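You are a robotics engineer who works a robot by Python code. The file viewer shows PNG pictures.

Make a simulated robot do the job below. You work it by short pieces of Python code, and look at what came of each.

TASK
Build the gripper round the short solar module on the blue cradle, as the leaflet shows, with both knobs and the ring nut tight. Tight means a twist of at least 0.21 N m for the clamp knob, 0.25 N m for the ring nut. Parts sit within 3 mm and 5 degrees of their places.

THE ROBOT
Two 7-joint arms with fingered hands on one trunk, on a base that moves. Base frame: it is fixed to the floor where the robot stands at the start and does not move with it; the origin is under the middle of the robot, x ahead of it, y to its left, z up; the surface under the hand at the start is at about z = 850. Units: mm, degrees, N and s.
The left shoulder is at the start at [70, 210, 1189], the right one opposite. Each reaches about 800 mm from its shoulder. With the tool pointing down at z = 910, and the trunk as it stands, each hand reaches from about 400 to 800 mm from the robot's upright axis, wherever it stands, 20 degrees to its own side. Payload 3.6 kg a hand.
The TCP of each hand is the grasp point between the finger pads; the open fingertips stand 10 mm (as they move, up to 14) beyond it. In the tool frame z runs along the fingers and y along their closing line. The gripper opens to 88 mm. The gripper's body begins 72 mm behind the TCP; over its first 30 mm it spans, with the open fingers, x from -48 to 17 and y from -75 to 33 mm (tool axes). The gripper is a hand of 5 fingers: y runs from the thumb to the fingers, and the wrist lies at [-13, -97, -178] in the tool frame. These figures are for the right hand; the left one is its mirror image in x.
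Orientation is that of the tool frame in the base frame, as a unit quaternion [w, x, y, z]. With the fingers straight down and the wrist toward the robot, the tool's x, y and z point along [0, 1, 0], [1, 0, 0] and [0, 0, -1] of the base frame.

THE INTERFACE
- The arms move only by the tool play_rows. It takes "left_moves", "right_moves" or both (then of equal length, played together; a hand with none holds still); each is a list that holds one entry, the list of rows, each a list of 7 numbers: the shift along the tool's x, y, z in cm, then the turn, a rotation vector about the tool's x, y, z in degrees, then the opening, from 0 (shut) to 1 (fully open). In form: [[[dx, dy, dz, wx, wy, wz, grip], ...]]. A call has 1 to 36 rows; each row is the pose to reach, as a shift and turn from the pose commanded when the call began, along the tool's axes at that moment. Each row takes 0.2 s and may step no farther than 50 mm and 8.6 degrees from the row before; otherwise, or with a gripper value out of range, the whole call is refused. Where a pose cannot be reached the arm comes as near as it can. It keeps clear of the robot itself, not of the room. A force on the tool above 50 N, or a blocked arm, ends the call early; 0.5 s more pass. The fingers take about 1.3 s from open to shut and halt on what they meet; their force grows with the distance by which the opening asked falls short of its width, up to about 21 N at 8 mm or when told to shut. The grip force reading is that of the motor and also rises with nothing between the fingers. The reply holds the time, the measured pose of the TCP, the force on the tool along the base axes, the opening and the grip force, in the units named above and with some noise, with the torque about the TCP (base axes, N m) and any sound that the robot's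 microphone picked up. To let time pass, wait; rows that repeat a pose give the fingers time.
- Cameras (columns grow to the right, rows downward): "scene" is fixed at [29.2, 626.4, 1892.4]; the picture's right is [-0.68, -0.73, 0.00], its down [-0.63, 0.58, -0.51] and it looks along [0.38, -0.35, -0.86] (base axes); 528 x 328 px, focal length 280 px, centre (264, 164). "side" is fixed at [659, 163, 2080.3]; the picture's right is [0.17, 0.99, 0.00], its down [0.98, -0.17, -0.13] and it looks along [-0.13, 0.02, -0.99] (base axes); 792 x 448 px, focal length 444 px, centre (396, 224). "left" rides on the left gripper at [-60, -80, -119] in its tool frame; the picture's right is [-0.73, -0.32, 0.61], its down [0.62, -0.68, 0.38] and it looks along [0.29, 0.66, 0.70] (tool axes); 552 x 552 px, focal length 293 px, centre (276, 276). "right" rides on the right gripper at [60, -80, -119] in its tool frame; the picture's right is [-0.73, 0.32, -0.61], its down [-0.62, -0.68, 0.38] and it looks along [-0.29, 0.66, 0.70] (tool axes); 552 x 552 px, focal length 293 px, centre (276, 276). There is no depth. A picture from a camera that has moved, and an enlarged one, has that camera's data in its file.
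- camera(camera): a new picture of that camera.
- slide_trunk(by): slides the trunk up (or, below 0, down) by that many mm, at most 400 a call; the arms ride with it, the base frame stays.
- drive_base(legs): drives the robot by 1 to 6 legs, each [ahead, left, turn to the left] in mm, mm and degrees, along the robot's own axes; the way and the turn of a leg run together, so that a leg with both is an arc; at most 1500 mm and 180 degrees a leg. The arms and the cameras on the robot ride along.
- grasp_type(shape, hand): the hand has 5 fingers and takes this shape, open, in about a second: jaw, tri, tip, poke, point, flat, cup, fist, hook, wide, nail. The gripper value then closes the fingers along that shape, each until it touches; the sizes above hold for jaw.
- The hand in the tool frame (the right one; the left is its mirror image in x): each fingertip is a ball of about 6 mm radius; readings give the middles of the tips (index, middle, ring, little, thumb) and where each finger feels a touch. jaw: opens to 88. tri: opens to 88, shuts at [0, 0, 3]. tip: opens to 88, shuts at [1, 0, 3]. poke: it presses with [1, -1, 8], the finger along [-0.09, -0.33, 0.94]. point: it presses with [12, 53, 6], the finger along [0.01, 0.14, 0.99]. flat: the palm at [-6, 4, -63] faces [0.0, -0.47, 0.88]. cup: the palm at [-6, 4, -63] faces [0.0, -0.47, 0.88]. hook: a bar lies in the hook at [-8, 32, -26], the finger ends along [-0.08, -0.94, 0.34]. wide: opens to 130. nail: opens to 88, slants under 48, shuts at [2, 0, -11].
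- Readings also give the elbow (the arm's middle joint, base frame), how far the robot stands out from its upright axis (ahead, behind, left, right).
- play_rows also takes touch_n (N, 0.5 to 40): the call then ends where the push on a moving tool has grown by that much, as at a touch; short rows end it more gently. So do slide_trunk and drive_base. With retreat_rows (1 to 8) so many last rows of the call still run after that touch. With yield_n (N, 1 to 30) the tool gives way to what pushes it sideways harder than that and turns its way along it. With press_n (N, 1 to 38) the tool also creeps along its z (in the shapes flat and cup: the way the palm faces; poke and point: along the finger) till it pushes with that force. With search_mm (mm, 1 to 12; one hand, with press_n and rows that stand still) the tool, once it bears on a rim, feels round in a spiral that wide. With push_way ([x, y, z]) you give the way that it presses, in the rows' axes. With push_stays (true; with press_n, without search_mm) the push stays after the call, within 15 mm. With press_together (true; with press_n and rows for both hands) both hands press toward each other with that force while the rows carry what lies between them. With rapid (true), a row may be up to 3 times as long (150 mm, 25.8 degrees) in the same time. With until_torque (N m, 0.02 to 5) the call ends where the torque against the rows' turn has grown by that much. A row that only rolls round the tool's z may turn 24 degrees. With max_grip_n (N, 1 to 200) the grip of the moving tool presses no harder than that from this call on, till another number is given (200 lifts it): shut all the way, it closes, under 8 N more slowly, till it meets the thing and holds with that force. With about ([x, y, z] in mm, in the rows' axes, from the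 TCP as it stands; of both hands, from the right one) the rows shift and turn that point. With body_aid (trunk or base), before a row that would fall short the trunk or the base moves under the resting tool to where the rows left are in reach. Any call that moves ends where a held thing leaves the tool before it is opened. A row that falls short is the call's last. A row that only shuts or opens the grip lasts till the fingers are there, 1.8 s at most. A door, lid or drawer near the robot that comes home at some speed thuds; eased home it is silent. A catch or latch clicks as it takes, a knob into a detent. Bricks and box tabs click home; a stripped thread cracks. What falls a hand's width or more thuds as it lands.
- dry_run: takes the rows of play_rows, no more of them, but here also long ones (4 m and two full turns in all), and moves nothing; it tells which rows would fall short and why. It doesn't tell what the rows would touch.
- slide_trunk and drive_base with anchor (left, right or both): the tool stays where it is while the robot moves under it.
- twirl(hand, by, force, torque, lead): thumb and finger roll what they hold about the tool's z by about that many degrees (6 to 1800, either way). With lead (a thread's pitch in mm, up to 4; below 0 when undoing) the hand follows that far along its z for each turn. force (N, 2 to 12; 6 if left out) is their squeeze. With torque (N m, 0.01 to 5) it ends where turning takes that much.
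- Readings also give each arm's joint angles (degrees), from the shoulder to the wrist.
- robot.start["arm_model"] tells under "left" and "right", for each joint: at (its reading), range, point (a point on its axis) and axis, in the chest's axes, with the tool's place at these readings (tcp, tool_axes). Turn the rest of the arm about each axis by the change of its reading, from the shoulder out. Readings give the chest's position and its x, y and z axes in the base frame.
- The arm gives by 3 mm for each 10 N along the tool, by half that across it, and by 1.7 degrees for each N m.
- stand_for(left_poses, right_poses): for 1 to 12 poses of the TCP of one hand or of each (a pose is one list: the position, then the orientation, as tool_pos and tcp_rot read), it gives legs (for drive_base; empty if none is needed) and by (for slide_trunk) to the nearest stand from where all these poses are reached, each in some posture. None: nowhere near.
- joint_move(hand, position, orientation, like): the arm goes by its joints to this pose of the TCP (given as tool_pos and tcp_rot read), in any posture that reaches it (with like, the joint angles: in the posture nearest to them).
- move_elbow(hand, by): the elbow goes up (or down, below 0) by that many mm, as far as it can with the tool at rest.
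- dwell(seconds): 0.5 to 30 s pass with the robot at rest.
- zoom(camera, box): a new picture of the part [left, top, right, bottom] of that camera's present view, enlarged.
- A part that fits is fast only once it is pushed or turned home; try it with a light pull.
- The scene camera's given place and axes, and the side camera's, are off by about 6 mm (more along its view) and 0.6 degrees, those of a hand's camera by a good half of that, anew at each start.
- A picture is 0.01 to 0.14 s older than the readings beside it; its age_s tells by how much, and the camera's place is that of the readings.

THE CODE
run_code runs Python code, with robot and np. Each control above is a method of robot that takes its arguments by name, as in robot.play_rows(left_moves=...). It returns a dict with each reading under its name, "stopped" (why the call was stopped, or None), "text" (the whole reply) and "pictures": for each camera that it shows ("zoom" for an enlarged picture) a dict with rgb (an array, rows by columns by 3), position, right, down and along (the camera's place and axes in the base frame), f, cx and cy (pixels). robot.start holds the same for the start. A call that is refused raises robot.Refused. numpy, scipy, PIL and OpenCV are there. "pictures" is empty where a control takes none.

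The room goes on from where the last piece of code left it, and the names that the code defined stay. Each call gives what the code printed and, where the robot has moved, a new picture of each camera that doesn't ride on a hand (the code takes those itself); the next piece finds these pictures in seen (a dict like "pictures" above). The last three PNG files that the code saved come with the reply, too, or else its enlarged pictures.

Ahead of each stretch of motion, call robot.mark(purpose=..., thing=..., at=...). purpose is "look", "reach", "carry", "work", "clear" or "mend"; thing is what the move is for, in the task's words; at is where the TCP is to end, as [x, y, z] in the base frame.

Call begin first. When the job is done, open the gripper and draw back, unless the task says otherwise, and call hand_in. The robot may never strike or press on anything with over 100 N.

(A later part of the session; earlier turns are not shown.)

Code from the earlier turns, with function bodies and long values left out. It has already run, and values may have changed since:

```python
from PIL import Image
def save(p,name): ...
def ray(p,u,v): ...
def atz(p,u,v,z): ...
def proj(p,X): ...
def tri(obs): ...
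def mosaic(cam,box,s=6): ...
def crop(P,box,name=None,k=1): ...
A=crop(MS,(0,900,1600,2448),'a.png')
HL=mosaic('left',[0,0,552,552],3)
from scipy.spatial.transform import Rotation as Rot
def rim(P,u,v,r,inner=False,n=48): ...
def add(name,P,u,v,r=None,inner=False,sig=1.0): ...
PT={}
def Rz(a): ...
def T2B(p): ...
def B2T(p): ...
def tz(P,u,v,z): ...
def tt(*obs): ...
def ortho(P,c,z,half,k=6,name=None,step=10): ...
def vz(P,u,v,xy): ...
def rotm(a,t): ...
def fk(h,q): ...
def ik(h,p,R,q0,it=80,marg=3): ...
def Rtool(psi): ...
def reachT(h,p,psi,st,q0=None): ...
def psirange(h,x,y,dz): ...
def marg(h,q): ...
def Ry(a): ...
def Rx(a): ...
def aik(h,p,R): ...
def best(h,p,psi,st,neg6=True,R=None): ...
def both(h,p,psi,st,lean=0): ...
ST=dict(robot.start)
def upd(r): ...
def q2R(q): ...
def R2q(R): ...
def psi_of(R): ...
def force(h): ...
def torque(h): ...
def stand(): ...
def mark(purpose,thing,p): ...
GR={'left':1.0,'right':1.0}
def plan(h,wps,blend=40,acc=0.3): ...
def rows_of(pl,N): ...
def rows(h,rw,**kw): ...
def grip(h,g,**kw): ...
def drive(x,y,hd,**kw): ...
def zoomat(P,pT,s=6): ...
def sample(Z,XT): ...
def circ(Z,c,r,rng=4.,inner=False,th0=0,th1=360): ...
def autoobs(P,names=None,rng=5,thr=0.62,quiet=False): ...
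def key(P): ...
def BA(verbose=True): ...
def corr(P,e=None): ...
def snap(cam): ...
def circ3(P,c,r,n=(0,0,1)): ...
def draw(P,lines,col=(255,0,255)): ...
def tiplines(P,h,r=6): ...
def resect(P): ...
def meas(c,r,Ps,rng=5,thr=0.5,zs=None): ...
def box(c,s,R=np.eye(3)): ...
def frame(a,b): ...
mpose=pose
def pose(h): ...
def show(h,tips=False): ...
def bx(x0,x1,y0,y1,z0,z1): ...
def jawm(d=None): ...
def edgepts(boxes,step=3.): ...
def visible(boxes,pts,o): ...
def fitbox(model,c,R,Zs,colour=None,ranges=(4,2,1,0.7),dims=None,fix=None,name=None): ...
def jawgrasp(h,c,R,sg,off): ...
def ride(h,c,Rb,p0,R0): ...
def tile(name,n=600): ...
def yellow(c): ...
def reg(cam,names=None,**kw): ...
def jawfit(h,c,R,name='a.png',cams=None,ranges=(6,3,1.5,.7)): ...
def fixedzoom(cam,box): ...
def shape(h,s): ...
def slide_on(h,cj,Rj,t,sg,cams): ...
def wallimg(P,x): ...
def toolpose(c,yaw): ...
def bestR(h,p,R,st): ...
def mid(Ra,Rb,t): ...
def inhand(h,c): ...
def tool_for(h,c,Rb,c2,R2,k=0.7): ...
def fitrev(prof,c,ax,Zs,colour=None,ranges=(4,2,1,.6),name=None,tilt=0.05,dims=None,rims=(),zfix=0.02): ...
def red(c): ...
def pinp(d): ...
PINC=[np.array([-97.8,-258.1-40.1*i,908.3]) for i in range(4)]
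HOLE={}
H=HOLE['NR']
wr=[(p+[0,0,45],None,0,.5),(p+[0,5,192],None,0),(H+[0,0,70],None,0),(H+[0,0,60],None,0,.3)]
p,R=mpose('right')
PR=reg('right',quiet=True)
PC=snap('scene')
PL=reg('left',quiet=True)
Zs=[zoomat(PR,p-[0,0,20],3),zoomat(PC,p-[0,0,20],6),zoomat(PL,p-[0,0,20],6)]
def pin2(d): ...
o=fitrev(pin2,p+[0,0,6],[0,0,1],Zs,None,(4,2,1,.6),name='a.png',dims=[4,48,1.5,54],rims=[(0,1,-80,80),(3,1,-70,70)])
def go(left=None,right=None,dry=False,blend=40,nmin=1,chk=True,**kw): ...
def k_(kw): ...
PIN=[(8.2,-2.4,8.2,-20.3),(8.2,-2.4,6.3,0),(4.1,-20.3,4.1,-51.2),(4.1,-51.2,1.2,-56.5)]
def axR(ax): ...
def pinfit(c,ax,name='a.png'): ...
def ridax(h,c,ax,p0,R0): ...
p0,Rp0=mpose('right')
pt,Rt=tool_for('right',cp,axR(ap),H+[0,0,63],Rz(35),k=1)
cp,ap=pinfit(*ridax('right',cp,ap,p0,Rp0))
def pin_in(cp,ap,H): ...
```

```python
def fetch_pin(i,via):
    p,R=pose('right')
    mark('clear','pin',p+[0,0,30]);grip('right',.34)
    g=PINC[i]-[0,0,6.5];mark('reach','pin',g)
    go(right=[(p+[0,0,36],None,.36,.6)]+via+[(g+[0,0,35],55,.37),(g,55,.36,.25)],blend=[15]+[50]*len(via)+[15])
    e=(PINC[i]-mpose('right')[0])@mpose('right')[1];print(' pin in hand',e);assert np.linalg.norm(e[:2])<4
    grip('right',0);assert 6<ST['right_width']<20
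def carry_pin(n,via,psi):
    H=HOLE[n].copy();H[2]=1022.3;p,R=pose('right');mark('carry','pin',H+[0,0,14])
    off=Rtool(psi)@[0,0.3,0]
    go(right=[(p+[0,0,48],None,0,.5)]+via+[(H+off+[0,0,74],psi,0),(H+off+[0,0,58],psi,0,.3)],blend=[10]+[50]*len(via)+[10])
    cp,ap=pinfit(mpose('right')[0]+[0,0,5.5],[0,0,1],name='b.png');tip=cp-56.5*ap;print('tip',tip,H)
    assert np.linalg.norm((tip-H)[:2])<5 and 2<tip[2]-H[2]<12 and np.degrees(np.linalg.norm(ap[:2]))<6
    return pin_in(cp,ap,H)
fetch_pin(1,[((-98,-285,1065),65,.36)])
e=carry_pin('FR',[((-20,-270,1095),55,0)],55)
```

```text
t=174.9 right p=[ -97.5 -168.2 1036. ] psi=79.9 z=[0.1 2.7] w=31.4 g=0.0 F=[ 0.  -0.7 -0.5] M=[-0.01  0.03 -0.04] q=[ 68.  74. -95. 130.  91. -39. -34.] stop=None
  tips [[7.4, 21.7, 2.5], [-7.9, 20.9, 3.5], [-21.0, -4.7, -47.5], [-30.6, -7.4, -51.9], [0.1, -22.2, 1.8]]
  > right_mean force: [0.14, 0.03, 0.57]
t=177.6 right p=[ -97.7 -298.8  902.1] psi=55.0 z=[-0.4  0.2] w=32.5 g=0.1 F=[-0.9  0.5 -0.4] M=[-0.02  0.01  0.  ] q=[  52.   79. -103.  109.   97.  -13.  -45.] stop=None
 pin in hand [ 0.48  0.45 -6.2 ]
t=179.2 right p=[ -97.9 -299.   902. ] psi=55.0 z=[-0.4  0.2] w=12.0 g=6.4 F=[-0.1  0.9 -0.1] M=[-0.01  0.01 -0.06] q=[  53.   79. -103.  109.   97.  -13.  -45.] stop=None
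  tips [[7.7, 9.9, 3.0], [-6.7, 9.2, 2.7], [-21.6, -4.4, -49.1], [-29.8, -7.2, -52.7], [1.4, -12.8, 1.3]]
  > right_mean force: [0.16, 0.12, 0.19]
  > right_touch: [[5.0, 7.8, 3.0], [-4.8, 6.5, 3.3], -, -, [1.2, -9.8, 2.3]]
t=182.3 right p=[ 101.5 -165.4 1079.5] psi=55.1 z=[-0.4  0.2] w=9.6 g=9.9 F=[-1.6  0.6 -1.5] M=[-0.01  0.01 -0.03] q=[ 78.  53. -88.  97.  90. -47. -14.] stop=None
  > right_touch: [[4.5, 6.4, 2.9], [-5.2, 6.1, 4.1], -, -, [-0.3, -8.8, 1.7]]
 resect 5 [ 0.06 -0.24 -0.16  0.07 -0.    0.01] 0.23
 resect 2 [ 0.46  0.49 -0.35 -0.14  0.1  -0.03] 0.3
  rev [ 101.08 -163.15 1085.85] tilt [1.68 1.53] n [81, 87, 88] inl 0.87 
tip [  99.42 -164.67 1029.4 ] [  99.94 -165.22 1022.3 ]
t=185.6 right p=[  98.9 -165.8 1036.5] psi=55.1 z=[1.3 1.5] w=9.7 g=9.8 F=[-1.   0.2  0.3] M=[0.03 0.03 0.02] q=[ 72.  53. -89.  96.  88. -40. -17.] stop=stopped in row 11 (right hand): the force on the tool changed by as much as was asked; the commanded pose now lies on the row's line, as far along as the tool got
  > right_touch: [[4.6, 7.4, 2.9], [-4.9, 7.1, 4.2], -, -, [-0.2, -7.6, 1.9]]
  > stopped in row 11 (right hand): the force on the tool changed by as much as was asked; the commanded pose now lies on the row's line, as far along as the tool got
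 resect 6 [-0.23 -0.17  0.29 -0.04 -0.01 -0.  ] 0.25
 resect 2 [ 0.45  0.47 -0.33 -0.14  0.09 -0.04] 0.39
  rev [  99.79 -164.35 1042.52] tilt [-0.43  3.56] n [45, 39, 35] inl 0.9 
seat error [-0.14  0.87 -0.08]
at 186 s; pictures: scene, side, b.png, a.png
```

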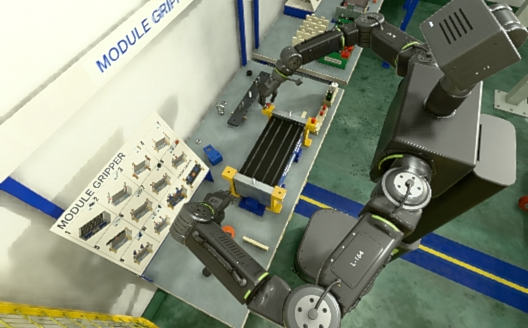

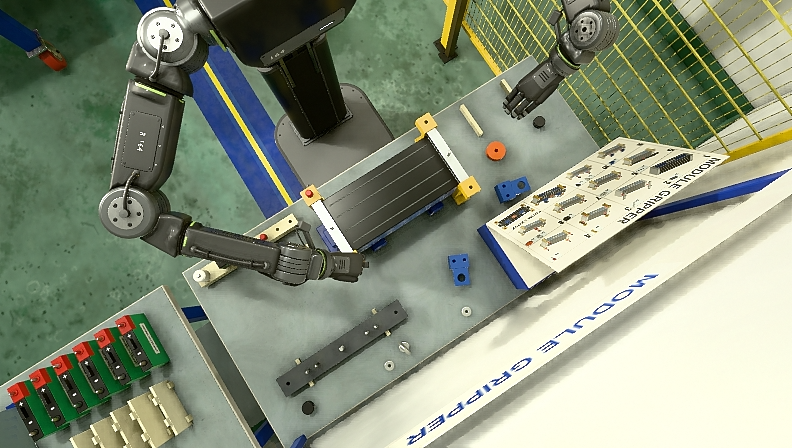

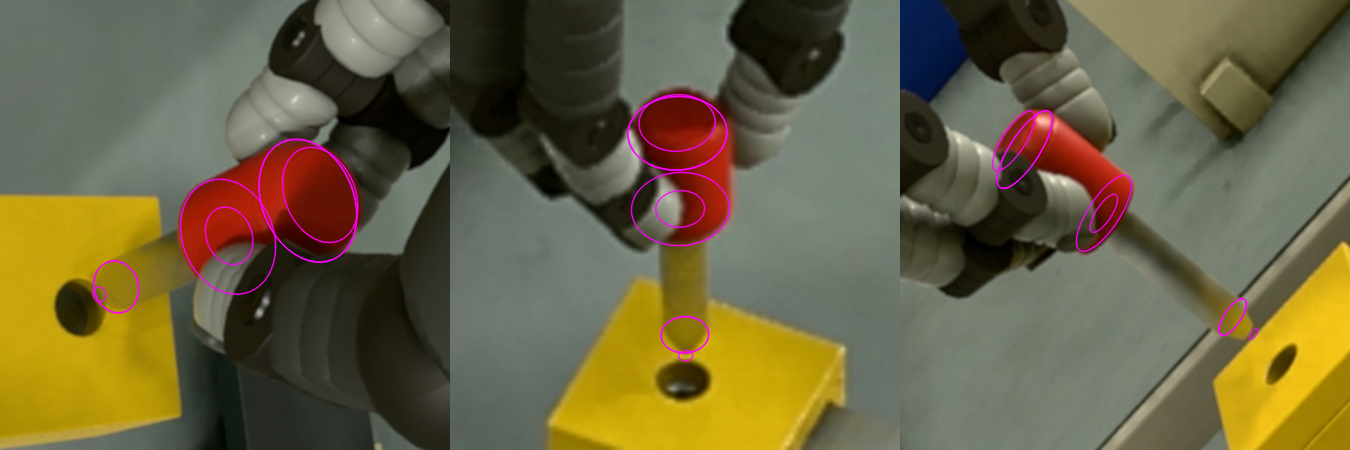

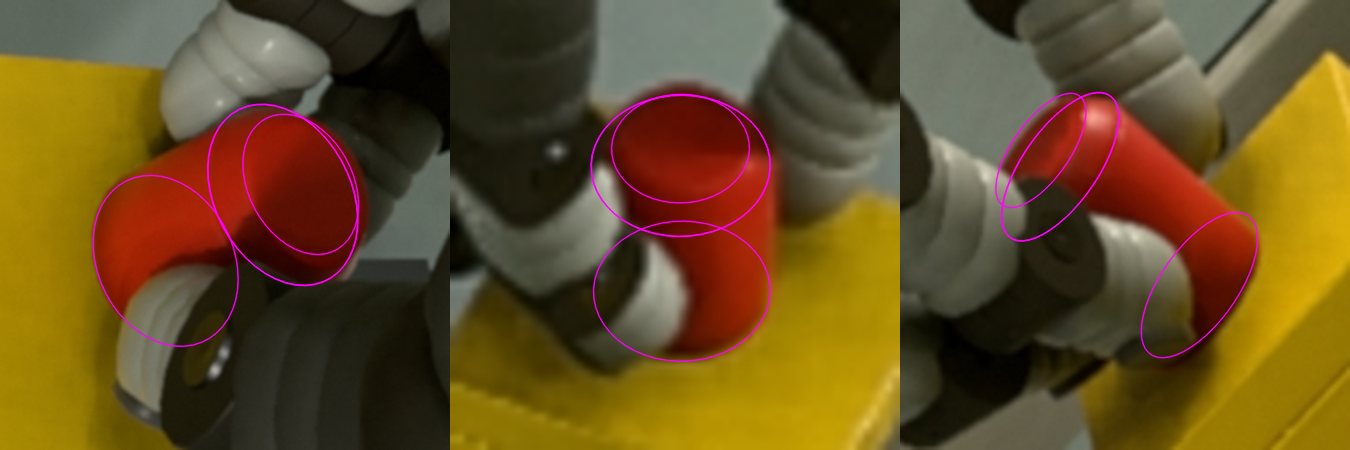

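```python
fetch_pin(2,[((-60,-310,1060),55,.36)])
e=carry_pin('NL',[((-40,-290,1105),58,0),((-40,-100,1112),65,0)],70)
assert abs(e[2])<1.5
fetch_pin(3,[((-40,-110,1075),65,.36),((-60,-300,1070),58,.36)])
e=carry_pin('FL',[((-25,-290,1108),55,0),((50,-130,1112),55,0)],55)
```

```text
t=187.4 right p=[  98.5 -166.1 1036. ] psi=55.1 z=[1.3 1.5] w=29.6 g=0.0 F=[0.  0.  0.1] M=[ 0.01 -0.    0.01] q=[ 72.  53. -89.  96.  88. -40. -17.] stop=None
  tips [[7.2, 20.9, 3.4], [-7.1, 21.3, 3.5], [-21.6, -4.8, -47.1], [-30.5, -6.8, -51.8], [0.5, -22.4, 1.5]]
  > right_mean force: [0.1, -0.09, 0.18]
t=190.7 right p=[ -99.2 -339.6  900.9] psi=54.7 z=[-0.1  0.1] w=31.6 g=0.0 F=[-0.   0.2  0. ] M=[0.01 0.01 0.02] q=[ 47.  83. -96. 105. 120. -17. -70.] stop=None
 pin in hand [-0.39  1.83 -7.4 ]
t=192.1 right p=[ -99.1 -339.6  900.7] psi=54.8 z=[0. 0.] w=10.4 g=6.9 F=[ 0.8  0.3 -0.3] M=[-0.03  0.01  0.  ] q=[ 47.  83. -97. 105. 120. -16. -70.] stop=None
  tips [[6.9, 8.0, 3.4], [-8.3, 10.2, 2.9], [-20.9, -5.1, -49.6], [-29.9, -7.2, -54.0], [0.1, -12.8, 2.3]]
  > right_mean force: [0.03, 0.03, -0.04]
  > right_touch: [[5.3, 4.8, 2.7], [-6.4, 5.9, 2.9], -, -, [-0.3, -8.7, 1.8]]
t=196.7 right p=[ -96.7  171.7 1081.1] psi=69.9 z=[-0.1 -0.1] w=9.1 g=9.6 F=[ 0.2  0.4 -0.5] M=[0.   0.01 0.  ] q=[ 73.   7. -91. 110.  51. -63.  38.] stop=None
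  > right_touch: [[3.6, 5.1, 2.4], [-7.1, 7.0, 3.5], -, -, [-0.3, -8.2, 3.1]]
 resect 5 [-0.04 -0.44  0.74  0.14 -0.02  0.  ] 0.36
 resect 2 [ 0.42  0.48 -0.29 -0.14  0.09 -0.04] 0.43
  rev [ -95.82  172.79 1086.95] tilt [-1.81  3.03] n [71, 67, 72] inl 0.8 
tip [ -94.03  169.8  1030.56] [ -95.23  169.75 1022.3 ]
t=200.0 right p=[ -94.9  170.2 1034.6] psi=69.9 z=[-1.5  2.9] w=9.0 g=10.4 F=[-0.3 -0.3  2.2] M=[-0.04  0.01 -0.01] q=[ 66.   9. -93. 108.  46. -56.  36.] stop=None
  > right_touch: [[4.8, 4.3, 3.2], [-5.9, 7.1, 2.7], -, -, [-0.4, -9.3, 1.8]]
 resect 1 [-0.23 -0.24  0.35  0.1  -0.08  0.01] 0.14
 resect 2 [ 0.05  0.07 -0.01 -0.03 -0.   -0.04] 0.39
  rev [ -93.8   170.07 1043.23] tilt [-0.07  0.3 ] n [43, 21, 8] inl 0.88 
seat error [1.43 0.32 0.63]
t=202.4 right p=[ -96.2  168.6 1034.4] psi=69.9 z=[-1.5  2.9] w=30.0 g=0.2 F=[ 0.7 -0.7  0.5] M=[ 0.04 -0.01  0.01] q=[ 66.   9. -93. 108.  46. -56.  36.] stop=None
  tips [[8.6, 20.9, 3.8], [-7.3, 21.4, 2.7], [-20.3, -5.6, -45.3], [-31.0, -7.1, -52.3], [-0.2, -21.8, 1.9]]
  > right_mean force: [-0.19, 0.11, 0.55]
t=207.8 right p=[ -96.  -378.   902.1] psi=55.1 z=[ 0.1 -0.1] w=31.7 g=0.1 F=[ 1.  -0.2  0.1] M=[0.02 0.03 0.  ] q=[  57.   84. -107.   99.  139.  -21.  -90.] stop=None
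 pin in hand [ 1.24 -1.31 -6.2 ]
t=209.6 right p=[ -96.2 -378.5  902. ] psi=55.1 z=[ 0.1 -0.1] w=7.8 g=9.8 F=[-0.   0.2 -0.3] M=[ 0.02 -0.01  0.01] q=[  57.   84. -107.   99.  139.  -21.  -90.] stop=None
  tips [[7.2, 8.7, 3.6], [-6.9, 9.0, 3.1], [-21.4, -5.9, -51.8], [-30.2, -6.0, -55.9], [0.1, -13.3, 3.3]]
  > right_mean force: [0.0, -0.02, 0.24]
  > right_touch: [[5.2, 5.9, 4.0], [-4.1, 6.1, 3.1], -, -, [0.2, -8.7, 3.4]]
t=215.3 right p=[ 101.4  168.1 1079.2] psi=55.1 z=[ 0.1 -0.1] w=7.1 g=9.6 F=[-0.5  0.6 -0.1] M=[0.   0.   0.05] q=[ 80.   0. -91.  70.  69. -50.  20.] stop=None
  > right_touch: [[4.2, 4.2, 3.0], [-5.9, 6.5, 4.0], -, -, [-0.8, -8.0, 2.9]]
 resect 8 [-0.3  -0.74  0.41  0.1   0.01  0.11] 0.26
 resect 2 [ 0.07  0.11 -0.03 -0.05 -0.   -0.05] 0.51
  rev [ 104.41  168.31 1085.22] tilt [2.25 2.46] n [69, 86, 45] inl 0.82 
tip [ 102.19  165.89 1028.81] [ 101.24  170.04 1022.3 ]
t=218.3 right p=[  98.2  171.7 1038.1] psi=55.1 z=[2.4 2.5] w=7.1 g=10.1 F=[1.7 0.7 3.1] M=[-0.   -0.01 -0.01] q=[ 75.   1. -93.  71.  61. -43.  23.] stop=None
  > right_touch: [[3.7, 4.2, 2.9], [-6.1, 8.6, 4.1], -, -, [-1.6, -9.1, 2.9]]
 resect 8 [-0.25 -0.32  0.92  0.04  0.04  0.05] 0.29
 resect 2 [ 0.07  0.14 -0.03 -0.06 -0.   -0.05] 0.55
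  rev [ 100.88  170.6  1043.67] tilt [ 0.64 -0.11] n [34, 44, 0] inl 0.9 
seat error [-0.36  0.56  1.07]
at 218 s; pictures: scene, side, b.png, a.png
```

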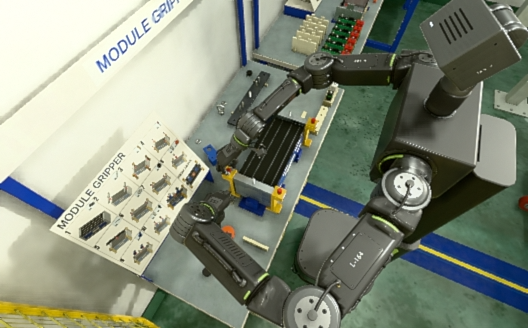

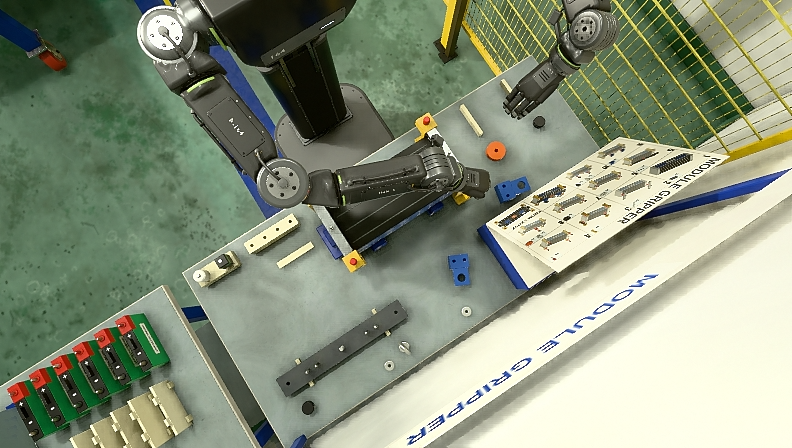

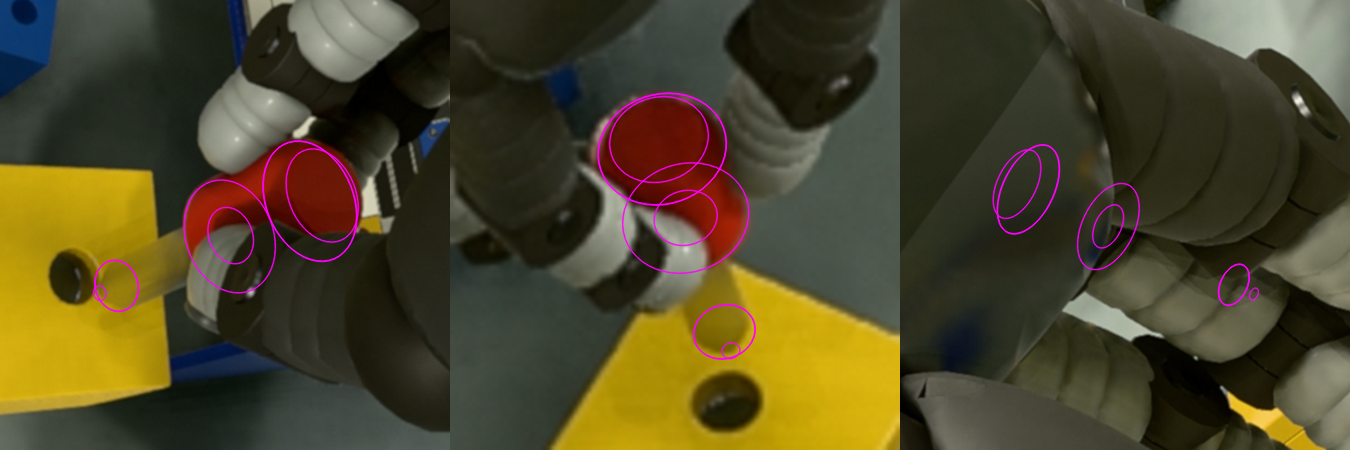

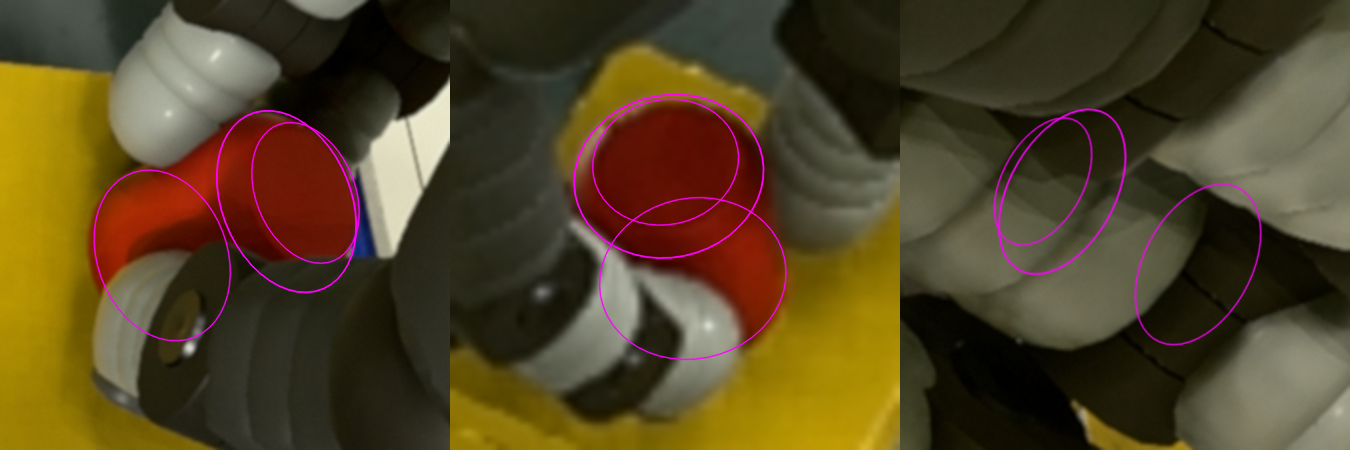

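```python
PS=snap('side');PC=snap('scene')
sL=meas(B2T(PT['SpL']),4.8,[PS,PC],thr=.45);sR=meas(B2T(PT['SpR']),4.8,[PS]);print('spine',(sL+sR)/2,sL-sR)
w1=meas(B2T(PT['W1']),4.4,[PS],rng=8);w1o=circ(zoomat(PS,w1),w1,13);w2=B2T(PT['W2']);print(w1o,w2,circ(zoomat(PS,w2),w2,13))
P3=[('spine','right',(261,-319,872),0),('spPl','right',(2,2,1075),0),('W1','right',(371,-242,864),0),('W2','right',(364,11,864),15),('kR','right',(342,-476,866),-10),('studR','right',(2,-166,1075),70),('studR2','right',(2,-166,1075),90),('studL','right',(3,170,1075),55),('kL','left',(36,480,866),-20),('studLl','left',(3,170,1075),-80),('ring','right',(351,-183,885),0),('ctr','right',(2,2,1110),60),('ctrl','left',(2,2,1075),-60),('sens','right',(-98,-529,915),60)]
for st in[(-320,0,0,1343),(-320,0,0,1250),(-320,0,0,1200),(-335,0,0,1200),(-335,0,10,1250),(-350,0,15,1250),(-320,30,8,1250),(-380,0,0,1343)]:
    print(st,' '.join(f"{n}:{best(h,p,ps,st)[0]:.0f}" for n,h,p,ps in P3))
Z=zoomat(PS,(sL+sR)/2+[0,80,0],6);Z2=zoomat(PS,(sL+sR)/2-[0,80,0],6)
cS_=(sL+sR)/2
for dy in(98,70,-70,-98):
    fitrev([(4,0,4,24),(4,24,2,30)],cS_+[0,dy,0],[0,0,1],[zoomat(P,cS_+[0,dy,10]) for P in(PS,PC)],None,(2,1,.6),tilt=9,zfix=9)
print('thickness',vz(crop(HL,(1030,250,1530,800),None,3),468,1574,tz(crop(HL,(1030,250,1530,800),None,3),453,1556,sL[2])[:2]),tz(A,1304,657,sL[2]),tz(A,1370,760,sL[2]))
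```

```text
meas [ 261.57 -150.29  874.89]  side:(261.5,-150.3) r5.0 q1.00 scene:(261.7,-150.3) r4.0 q0.71
  meas [ 261.81 -485.57  875.03]  side:(261.8,-485.6) r4.8 q1.00
spine [ 261.69 -317.93  874.96] [ -0.24 335.28  -0.15]
  meas [ 371.29 -241.61  854.05]  side:(371.3,-241.6) r4.4 q1.00
(array([ 371.23, -241.62,  854.05]), np.float64(12.975779393663604), np.float64(1.0)) [365.48  11.4  854.04] (array([365.56,  11.37, 854.04]), np.float64(12.99386034419711), np.float64(1.0))
(-320, 0, 0, 1343) spine:53 spPl:6 W1:-8 W2:-33 kR:-36 studR:3 studR2:10 studL:21 kL:43 studLl:7 ring:40 ctr:3 ctrl:5 sens:14
(-320, 0, 0, 1250) spine:43 spPl:3 W1:46 W2:18 kR:20 studR:-0 studR2:7 studL:23 kL:39 studLl:4 ring:41 ctr:2 ctrl:1 sens:23
(-320, 0, 0, 1200) spine:41 spPl:4 W1:43 W2:25 kR:37 studR:1 studR2:8 studL:25 kL:38 studLl:5 ring:37 ctr:5 ctrl:2 sens:21
(-335, 0, 0, 1200) spine:42 spPl:6 W1:43 W2:19 kR:24 studR:4 studR2:11 studL:25 kL:40 studLl:8 ring:38 ctr:8 ctrl:5 sens:21
(-335, 0, 10, 1250) spine:47 spPl:-2 W1:47 W2:38 kR:32 studR:-4 studR2:3 studL:21 kL:50 studLl:14 ring:40 ctr:-3 ctrl:12 sens:21
(-350, 0, 15, 1250) spine:47 spPl:-4 W1:47 W2:43 kR:29 studR:-3 studR2:4 studL:19 kL:53 studLl:22 ring:42 ctr:-4 ctrl:20 sens:18
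(-320, 30, 8, 1250) spine:47 spPl:-8 W1:48 W2:42 kR:26 studR:-3 studR2:3 studL:15 kL:40 studLl:9 ring:40 ctr:-6 ctrl:11 sens:17
(-380, 0, 0, 1343) spine:44 spPl:14 W1:-60 W2:-84 kR:-84 studR:15 studR2:22 studL:26 kL:56 studLl:19 ring:-32 ctr:14 ctrl:16 sens:24
  rev [ 261.53 -217.36  874.98] tilt [0. 0.] n [23, 27] inl 0.95 
  rev [ 262.24 -244.45  874.97] tilt [0. 0.] n [32, 31] inl 0.85 
  rev [ 261.61 -391.39  874.97] tilt [-0.01 -0.  ] n [28, 29] inl 0.9 
  rev [ 261.53 -416.77  874.96] tilt [-0.01 -0.01] n [24, 30] inl 0.92 
thickness [ 235.34 -129.07  865.5 ] [ 235.07 -128.42  874.89] [ 288.87 -128.4   874.89]
at 218 s; pictures: 1814_zoom.png, 1815_zoom.png, 1816_zoom.png
```

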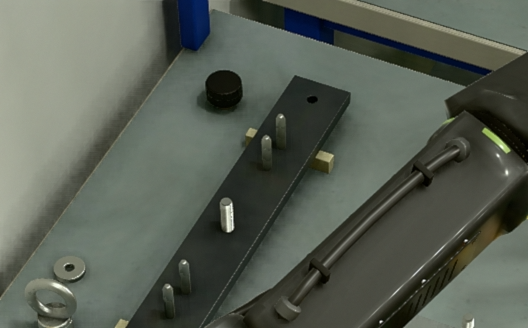

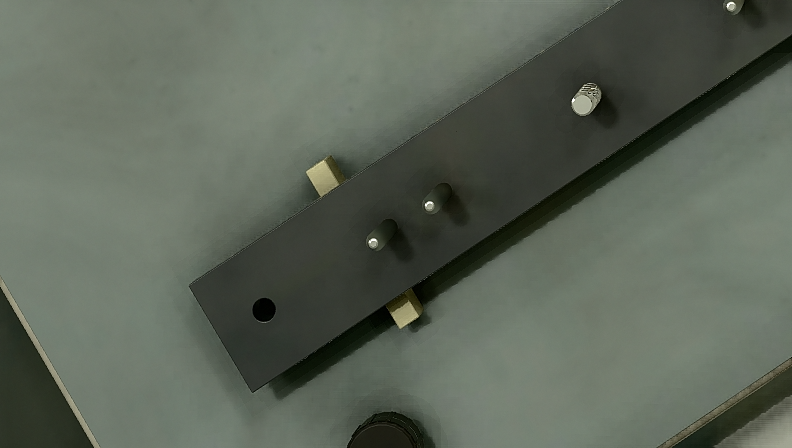

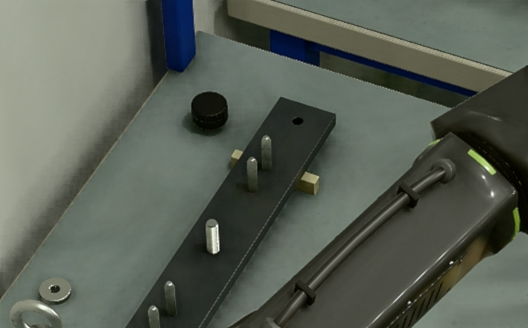

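```python
PT['SpL']=T2B(sL);PT['SpR']=T2B(sR);PT['W1']=T2B(w1)
p,R=pose('right')
mark('clear','pin',p+[0,0,40])
shape('right','jaw')
gs=cS_+[0,0,-3.5];mark('reach','spine',gs)
go(right=[(p+[0,0,45],None,1,.7),((95,-250,1085),10,.85)],blend=[20])
drive(-340,0,0)
go(right=[(gs+[0,0,70],0,.84),(gs+[0,0,25],0,.84,.5)],blend=[25])
PR=reg('right',['W1','W2','B1a','B1b','SpL','SpR']);p,R=mpose('right');print((cS_-p)@R,pose('right')[0],ST['right_fingertips'])
show('left')
save(draw(crop(PR,(0,0,552,552),None,1.3),tiplines(PR,'right')),'a.png')
```

```text
t=219.2 right p=[  96.5  170.8 1034.7] psi=55.0 z=[2.3 2.4] w=81.7 g=0.0 F=[-0.  -0.1 -0.7] M=[-0.03 -0.02 -0.01] q=[ 75.   1. -93.  71.  61. -43.  23.] stop=None
  tips [[5.6, 45.1, 3.8], [-8.4, 49.4, 3.7], [-22.3, 42.0, 2.3], [-36.2, 37.1, -10.1], [-0.3, -47.3, 1.0]]
t=223.5 right p=[  92.3 -253.  1081.7] psi=9.9 z=[-0.3 -0.1] w=75.5 g=0.0 F=[-0.3 -0.1 -0.2] M=[-0.03 -0.03 -0.02] q=[ 79.  65. -91. 111.  55. -54.  48.] stop=None
stand [-345.     3.9    0.3 1340.2] None
t=227.2 right p=[ 260.8 -318.4  897.5] psi=0.2 z=[-0.2 -0.3] w=74.7 g=0.0 F=[ 0.4 -0.1  0.2] M=[-0.03  0.01 -0.01] q=[ 61.  48. -94.  70.  47. -30.  50.] stop=None
right SpR(-0.2,-2.4 r4.7 q0.99) W1(0.2,-1.4 r4.5 q0.90)
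 resect 2 [-0.69 -0.5   0.2   0.09 -0.1  -0.01] 0.16
[ 0.58  1.   22.54] [ 261.81 -317.92  896.4 ] [[4.8, 42.0, 5.0], [-8.8, 43.1, 3.3], [-23.1, 44.6, -0.1], [-36.0, 41.8, -13.1], [0.0, -43.5, 2.9]]
t=227.2 left p=[ 105.   347.6 1140.9] psi=-85.3 z=[-0.1  0.1] w=70.2 g=0.2 F=[-0.1  0.1 -0.2] M=[0.05 0.06 0.01] q=[ 90.  78. -93.  95. 125. -74. -74.] stop=None
at 227 s; pictures: scene, side, a.png
```

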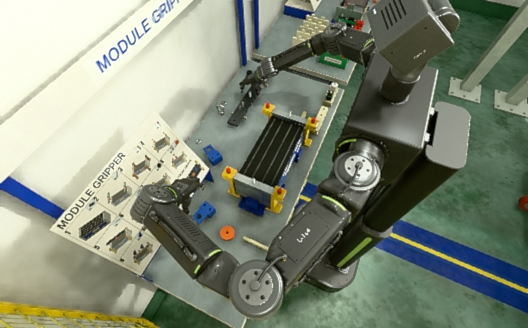

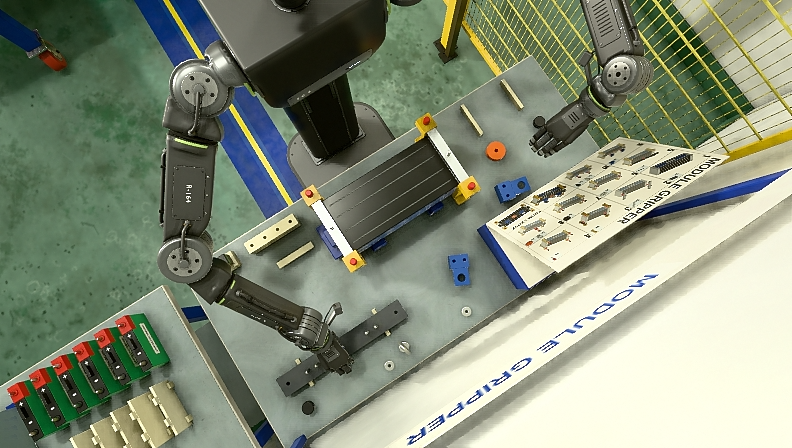

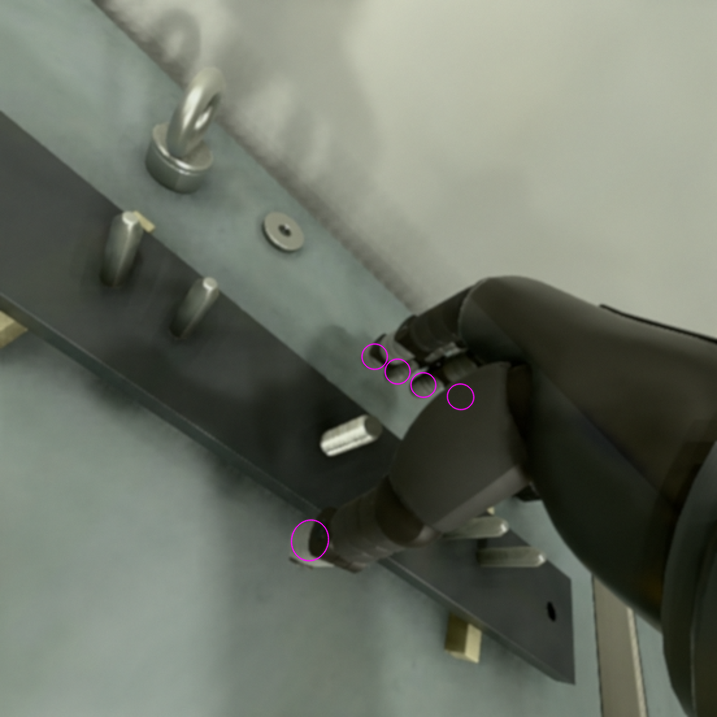

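```python
go(right=[(gs,0,.78,.25)])
grip('right',0,max_grip_n=200)
def spinefit(gl,gr,rng=6):
    PS=snap('side');PC=snap('scene');PR=reg('right',quiet=True);PL=reg('left',quiet=True)
    a=meas(gl,4.8,[PS,PC,PR,PL],rng=rng,thr=.68);b=meas(gr,4.8,[PS,PC,PR,PL],rng=rng,thr=.68)
    p,R=mpose('right');print(' centre',(a+b)/2,'L-R',a-b,'in hand',((a+b)/2-p)@R);return a,b
a,b=spinefit(sL,sR)
p,R=pose('right');mark('carry','spine',(2.5,2,1021))
go(right=[(p+[0,0,16],None,0,.25)]);print(ST['right_fingertips'])
a,b=spinefit(a+[0,0,14],b+[0,0,14],8)
```

```text
t=228.4 right p=[ 261.5 -317.6  871. ] psi=0.2 z=[-0.2 -0.3] w=69.0 g=0.0 F=[-0.   0.2  1.3] M=[-0.01  0.    0.  ] q=[ 58.  44. -94.  65.  46. -27.  50.] stop=None
t=229.9 right p=[ 261.5 -317.6  870.9] psi=0.2 z=[-0.2 -0.4] w=47.1 g=20.8 F=[-0.2  0.2  1.2] M=[ 0.02 -0.03  0.08] q=[ 58.  44. -94.  65.  46. -27.  50.] stop=None
  tips [[4.3, 31.0, 2.7], [-8.7, 30.3, 3.4], [-23.2, 31.3, 0.8], [-35.5, 27.1, -10.3], [0.0, -30.0, 1.9]]
  > right_mean force: [0.5, 0.29, -0.03]
  > right_touch: [[4.5, 26.8, 3.4], [-9.5, 27.6, 3.2], [-23.1, 26.4, -0.3], -, [-0.2, -26.7, 1.7]]
 resect 4 [-0.06  0.56 -0.3  -0.14 -0.    0.01] 0.23
  meas [ 261.74 -150.49  873.75]  side:(261.6,-150.3) r4.9 q0.89 scene:(262.1,-151.1) r4.0 q0.71 left:(261.4,-149.7) r4.3 q0.81
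  meas [ 261.69 -485.37  875.74]  side:(261.9,-485.9) r4.9 q1.00 scene:(263.1,-482.8) r5.1 q0.39 right:(262.9,-489.2) r4.6 q0.75 left:(261.7,-483.2) r4.2 q0.60
 centre [ 261.71 -317.93  874.75] L-R [  0.04 334.89  -1.99] in hand [-0.33  0.17 -3.85]
t=230.9 right p=[ 262.9 -318.4  885.4] psi=0.2 z=[-0.3 -0.4] w=43.4 g=20.8 F=[-0.3 -0.3 -8.6] M=[ 0.03 -0.    0.01] q=[ 60.  46. -93.  68.  46. -29.  50.] stop=None
  > right_touch: [[5.0, 27.1, 2.8], [-9.8, 28.4, 4.0], [-23.1, 26.7, 0.0], -, [1.3, -28.0, 2.9]]
[[5.0, 29.8, 2.6], [-9.8, 30.4, 2.9], [-23.2, 31.3, 0.8], [-35.7, 25.6, -10.0], [0.1, -30.3, 3.0]]
 resect 4 [ 0.49  0.11 -0.3  -0.04  0.11 -0.03] 0.16
  meas [ 264.85 -150.73  888.87]  side:(264.7,-150.7) r5.0 q0.94 scene:(264.9,-151.0) r4.1 q0.68 left:(264.9,-150.4) r4.3 q0.78
  meas [ 260.18 -485.34  891.31]  side:(260.0,-485.4) r5.0 q1.00 scene:(263.1,-486.9) r5.3 q0.49 right:(260.4,-485.3) r4.6 q0.89 left:(259.5,-482.0) r4.5 q0.67
 centre [ 262.52 -318.04  890.09] L-R [  4.67 334.61  -2.44] in hand [ 0.37 -0.43 -4.69]
at 231 s; pictures: scene, side, 1897_zoom.png, 1898_zoom.png, 1899_zoom.png
```

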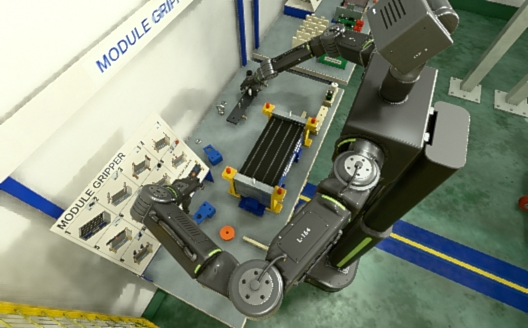

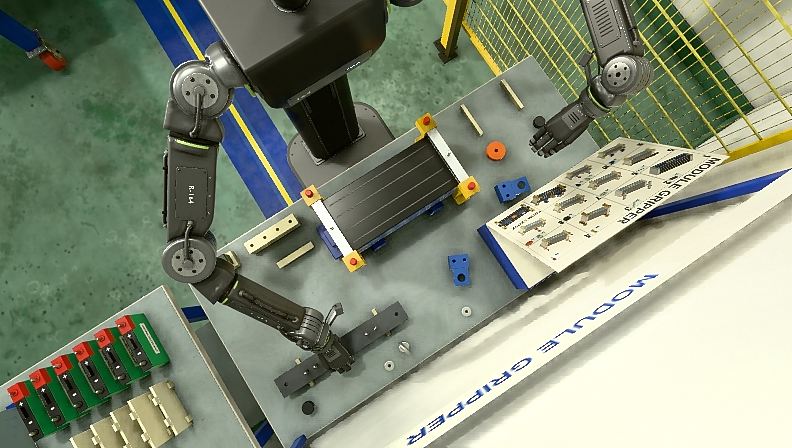

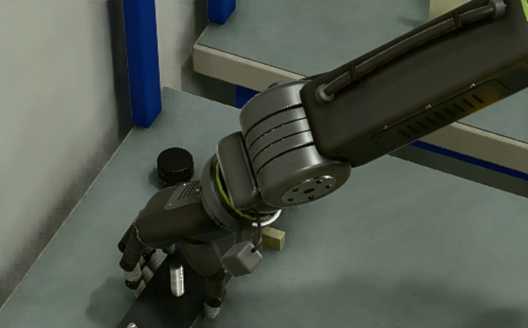

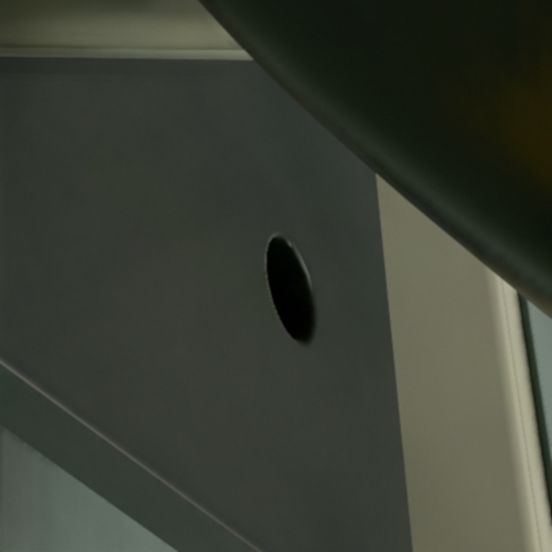

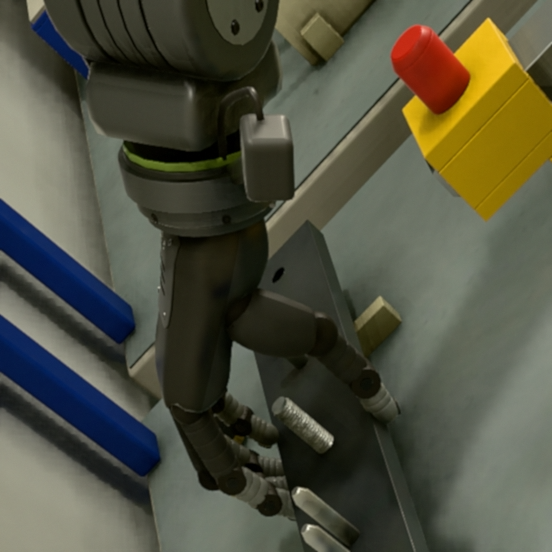

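```python
PS=snap('side');PC=snap('scene');PL=reg('left',quiet=True)
STUD={}
for n,c in(('L',(3.1,170.3,1044.)),('R',(2.4,-166.1,1044.))):
    c=np.array(c);Zs=[z for z in(zoomat(P,c-[0,0,10]) for P in(PS,PC,PL)) if z is not None]
    STUD[n]=fitrev([(4,-1,4,-28),(4,-1,3.2,0)],c,[0,0,1],Zs,None,(2,1,.6),tilt=9,rims=[(1,1,0,360)],name='a.png' if n=='L' else 'b.png')[0]
SM=(STUD['L']+STUD['R'])/2;RS=frame(STUD['R']*[1,1,0],STUD['L']*[1,1,0]);print(SM,STUD['L']-STUD['R'])
pt,Rt=tool_for('right',(a+b)/2,frame(b,a),[SM[0],SM[1],1062],RS)
p,R=pose('right')
wr=[(p+[-12,10,205],None,0,.75),(pt+[8,-8,32],Rt,0,.75),(pt,Rt,0,.3)]
go(right=wr,blend=[70,20])
p,R=mpose('right')
a,b=spinefit([SM[0],SM[1]+167.6,1062],[SM[0],SM[1]-167.6,1062],9)
Image.open('a.png').save('a.png')
```

```text
rev [   3.33  170.34 1044.35] tilt [-0.01  0.  ] n [62, 62, 62] inl 0.91 
  rev [   2.48 -166.02 1043.73] tilt [-0.01 -0.  ] n [61, 61, 58] inl 0.89 
[   2.91    2.16 1044.04] [  0.86 336.37   0.62]
t=235.9 right p=[   3.5    3.1 1059.7] psi=0.5 z=[-0.2  0.4] w=43.1 g=21.1 F=[ 0.4  0.5 -7.8] M=[ 0.01 -0.02 -0.02] q=[ 108.    4. -127.  135.   49.  -78.  142.] stop=None
  > right_touch: [[4.3, 27.8, 3.3], [-9.0, 27.5, 3.3], [-22.7, 26.9, -0.8], -, [0.1, -27.4, 3.0]]
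 resect 4 [-0.8   0.01 -0.19  0.   -0.15 -0.03] 0.3
 resect 4 [ 0.12  0.14 -0.18 -0.03  0.04  0.01] 0.12
  meas [   5.72  171.61 1059.5 ]  side:(5.6,171.6) r4.9 q0.90 scene:(5.7,171.7) r4.5 q0.90 left:(5.9,171.6) r4.8 q1.00
  meas [   2.32 -163.87 1061.32]  side:(2.3,-163.9) r4.9 q0.71 scene:(2.1,-163.4) r4.4 q0.53 right:(2.4,-163.7) r4.7 q0.69 left:(5.2,-162.6) r4.8 q0.35
 centre [   4.02    3.87 1060.41] L-R [  3.4  335.48  -1.82] in hand [ 0.77  0.54 -0.71]
at 236 s; pictures: scene, side, b.png, a.png
```

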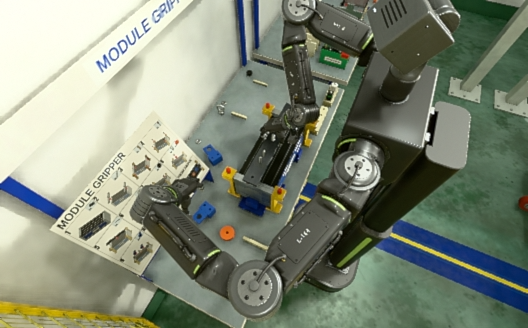

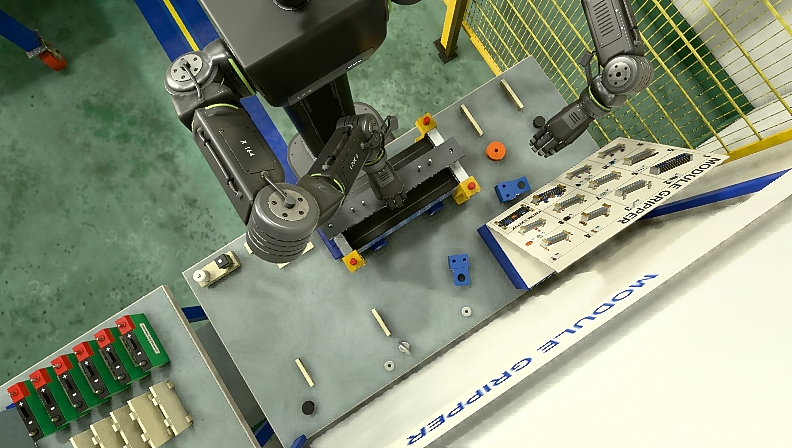

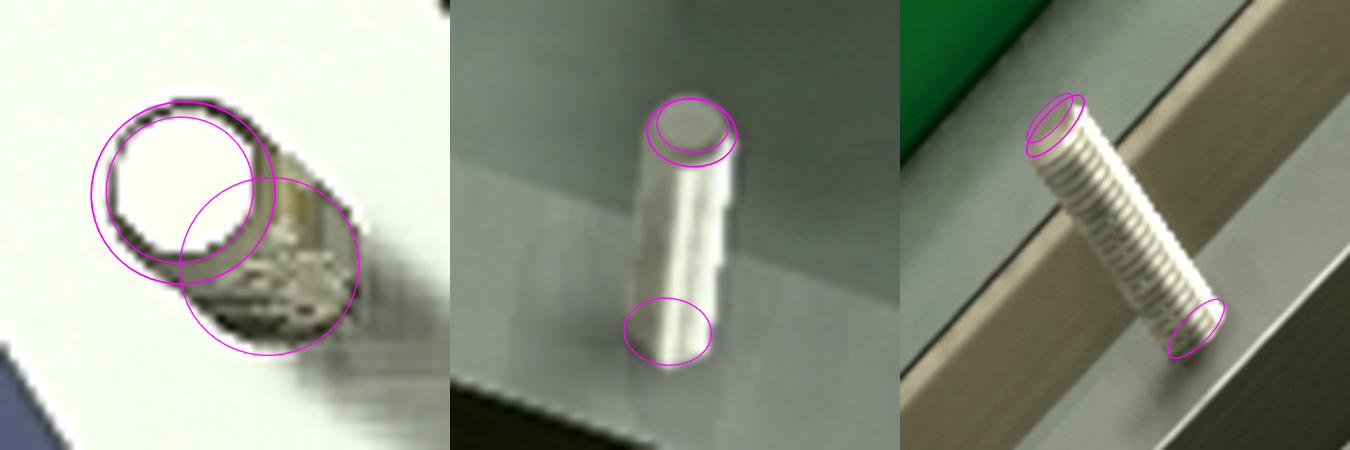

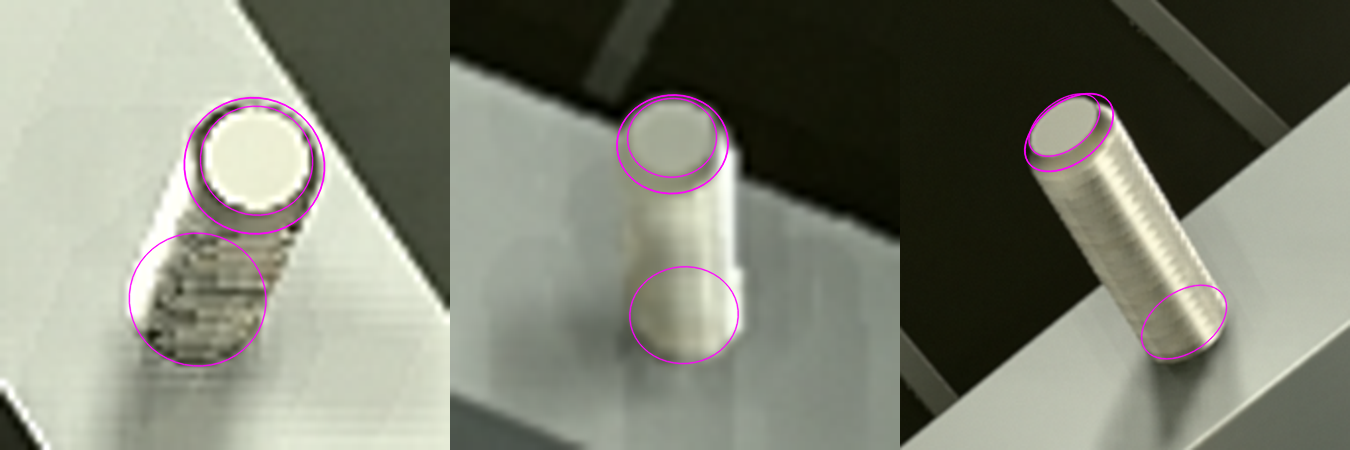

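```python
pt,Rt=tool_for('right',(a+b)/2,frame(b,a),[SM[0],SM[1],1047],RS,k=.5);print(pose('right')[0],pt)
go(right=[(pt+[0,0,10],Rt,0,.15),(pt,Rt,0,.11)],blend=1,touch_n=4)
a,b=spinefit([SM[0],SM[1]+167.6,1048],[SM[0],SM[1]-167.6,1048],6)
Image.fromarray(np.hstack([zoomat(reg('left'),a,6)['rgb'],zoomat(reg('right'),b,5)['rgb']])).save('a.png')
```

```text
[   2.91    2.03 1057.95] [   2.09    0.86 1045.4 ]
t=237.0 right p=[   2.9    1.4 1045.6] psi=0.9 z=[0.2 0.7] w=43.1 g=20.5 F=[-0.2 -0.1 -8.7] M=[-0.02 -0.   -0.01] q=[ 106.    3. -129.  134.   45.  -79.  143.] stop=None
  > right_touch: [[4.9, 26.7, 2.9], [-9.0, 26.6, 4.2], [-23.2, 27.0, -0.1], -, [0.1, -27.1, 2.7]]
 resect 4 [ 0.07 -0.12 -0.05  0.    0.02  0.03] 0.26
 resect 4 [ 0.18  0.17 -0.22 -0.04  0.05  0.01] 0.14
  meas [   2.1   169.28 1045.65]  side:(2.2,168.7) r4.7 q0.68 scene:(1.6,170.4) r4.5 q0.57 left:(2.8,172.1) r4.9 q0.83
  meas [   2.06 -168.41 1048.  ]  side:(1.3,-166.1) r4.7 q0.61 scene:(1.8,-166.3) r4.6 q0.64 right:(2.1,-168.4) r4.8 q0.72 left:(4.1,-163.3) r4.9 q0.35
 centre [   2.08    0.44 1046.82] L-R [  0.04 337.69  -2.35] in hand [-0.94 -0.81 -1.24]
at 237 s; pictures: scene, side, a.png
```

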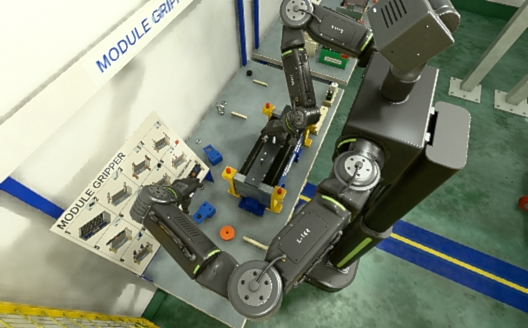

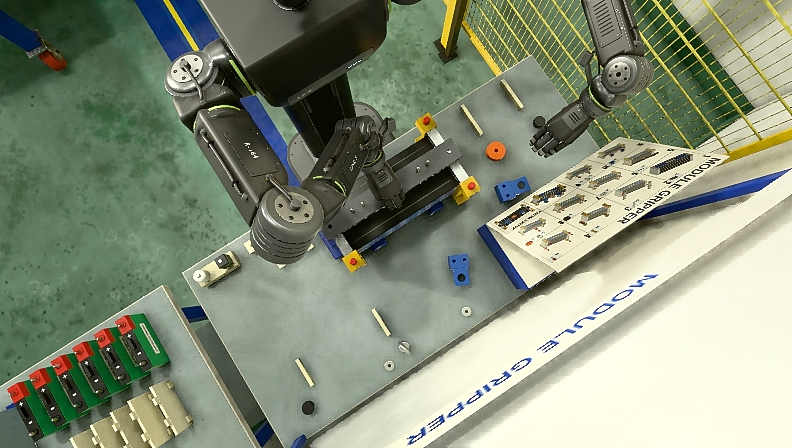

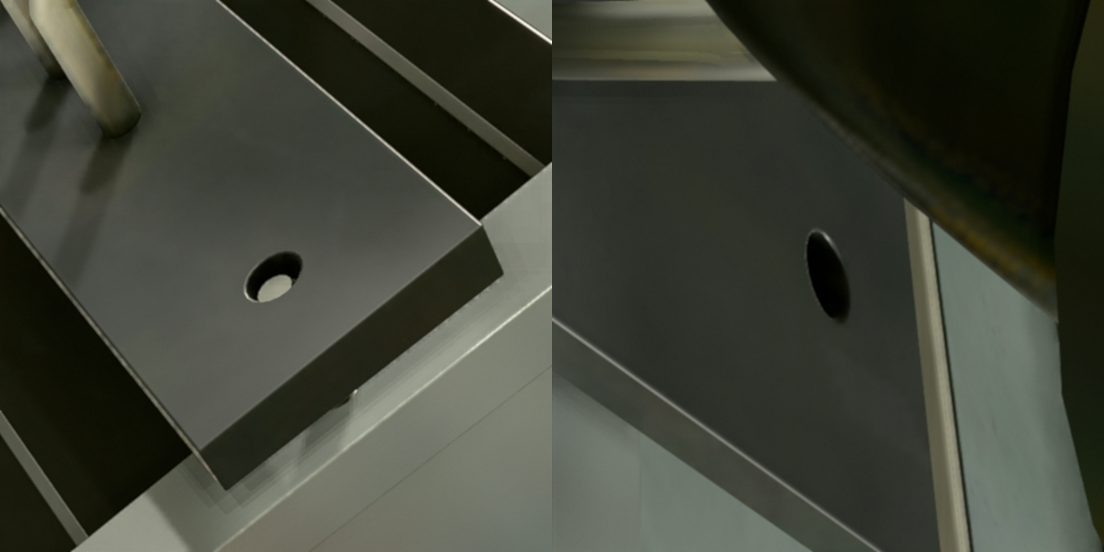

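```python
p,R=pose('right')
go(right=[(p+[0,0.5,-25],None,0,.11)],touch_n=7)
PS=snap('side');PL=reg('left',quiet=True);PC=snap('scene')
def spm(d=None): return [bx(-27,27,-189.5,189.5,-10,0)]
Zs=[zoomat(PS,(3,150,1025),6),zoomat(PS,(3,-150,1025),6),zoomat(PC,(3,130,1025),6),zoomat(PL,(3,150,1025),3)]
cSp,RSp=fitbox(spm,[SM[0],SM[1],1025],np.eye(3),Zs,None,(3,1.5,.7))
save(zoomat(PL,(3,150,1020),3),'a.png')
```

```text
t=239.0 right p=[   3.5    0.3 1025.5] psi=1.2 z=[0.1 0.7] w=43.1 g=20.5 F=[ 1.3  1.5 -4.2] M=[0.03 0.09 0.03] q=[ 103.    2. -132.  132.   42.  -78.  144.] stop=stopped in row 6 (right hand): the force on the tool changed by as much as was asked; the commanded pose now lies on the row's line, as far along as the tool got
  > right_touch: [[4.5, 26.8, 3.1], [-9.2, 27.2, 2.8], [-22.2, 26.8, 0.2], -, [0.3, -27.6, 2.0]]
  > stopped in row 6 (right hand): the force on the tool changed by as much as was asked; the commanded pose now lies on the row's line, as far along as the tool got
 resect 4 [ 0.13  0.19 -0.17 -0.04  0.04  0.01] 0.13
  fit [   2.95    1.65 1024.81] yaw,pitch,roll [-0.07  0.3   0.22] n [25, 22, 44, 56] inl 0.9
at 239 s; pictures: scene, side, a.png
```

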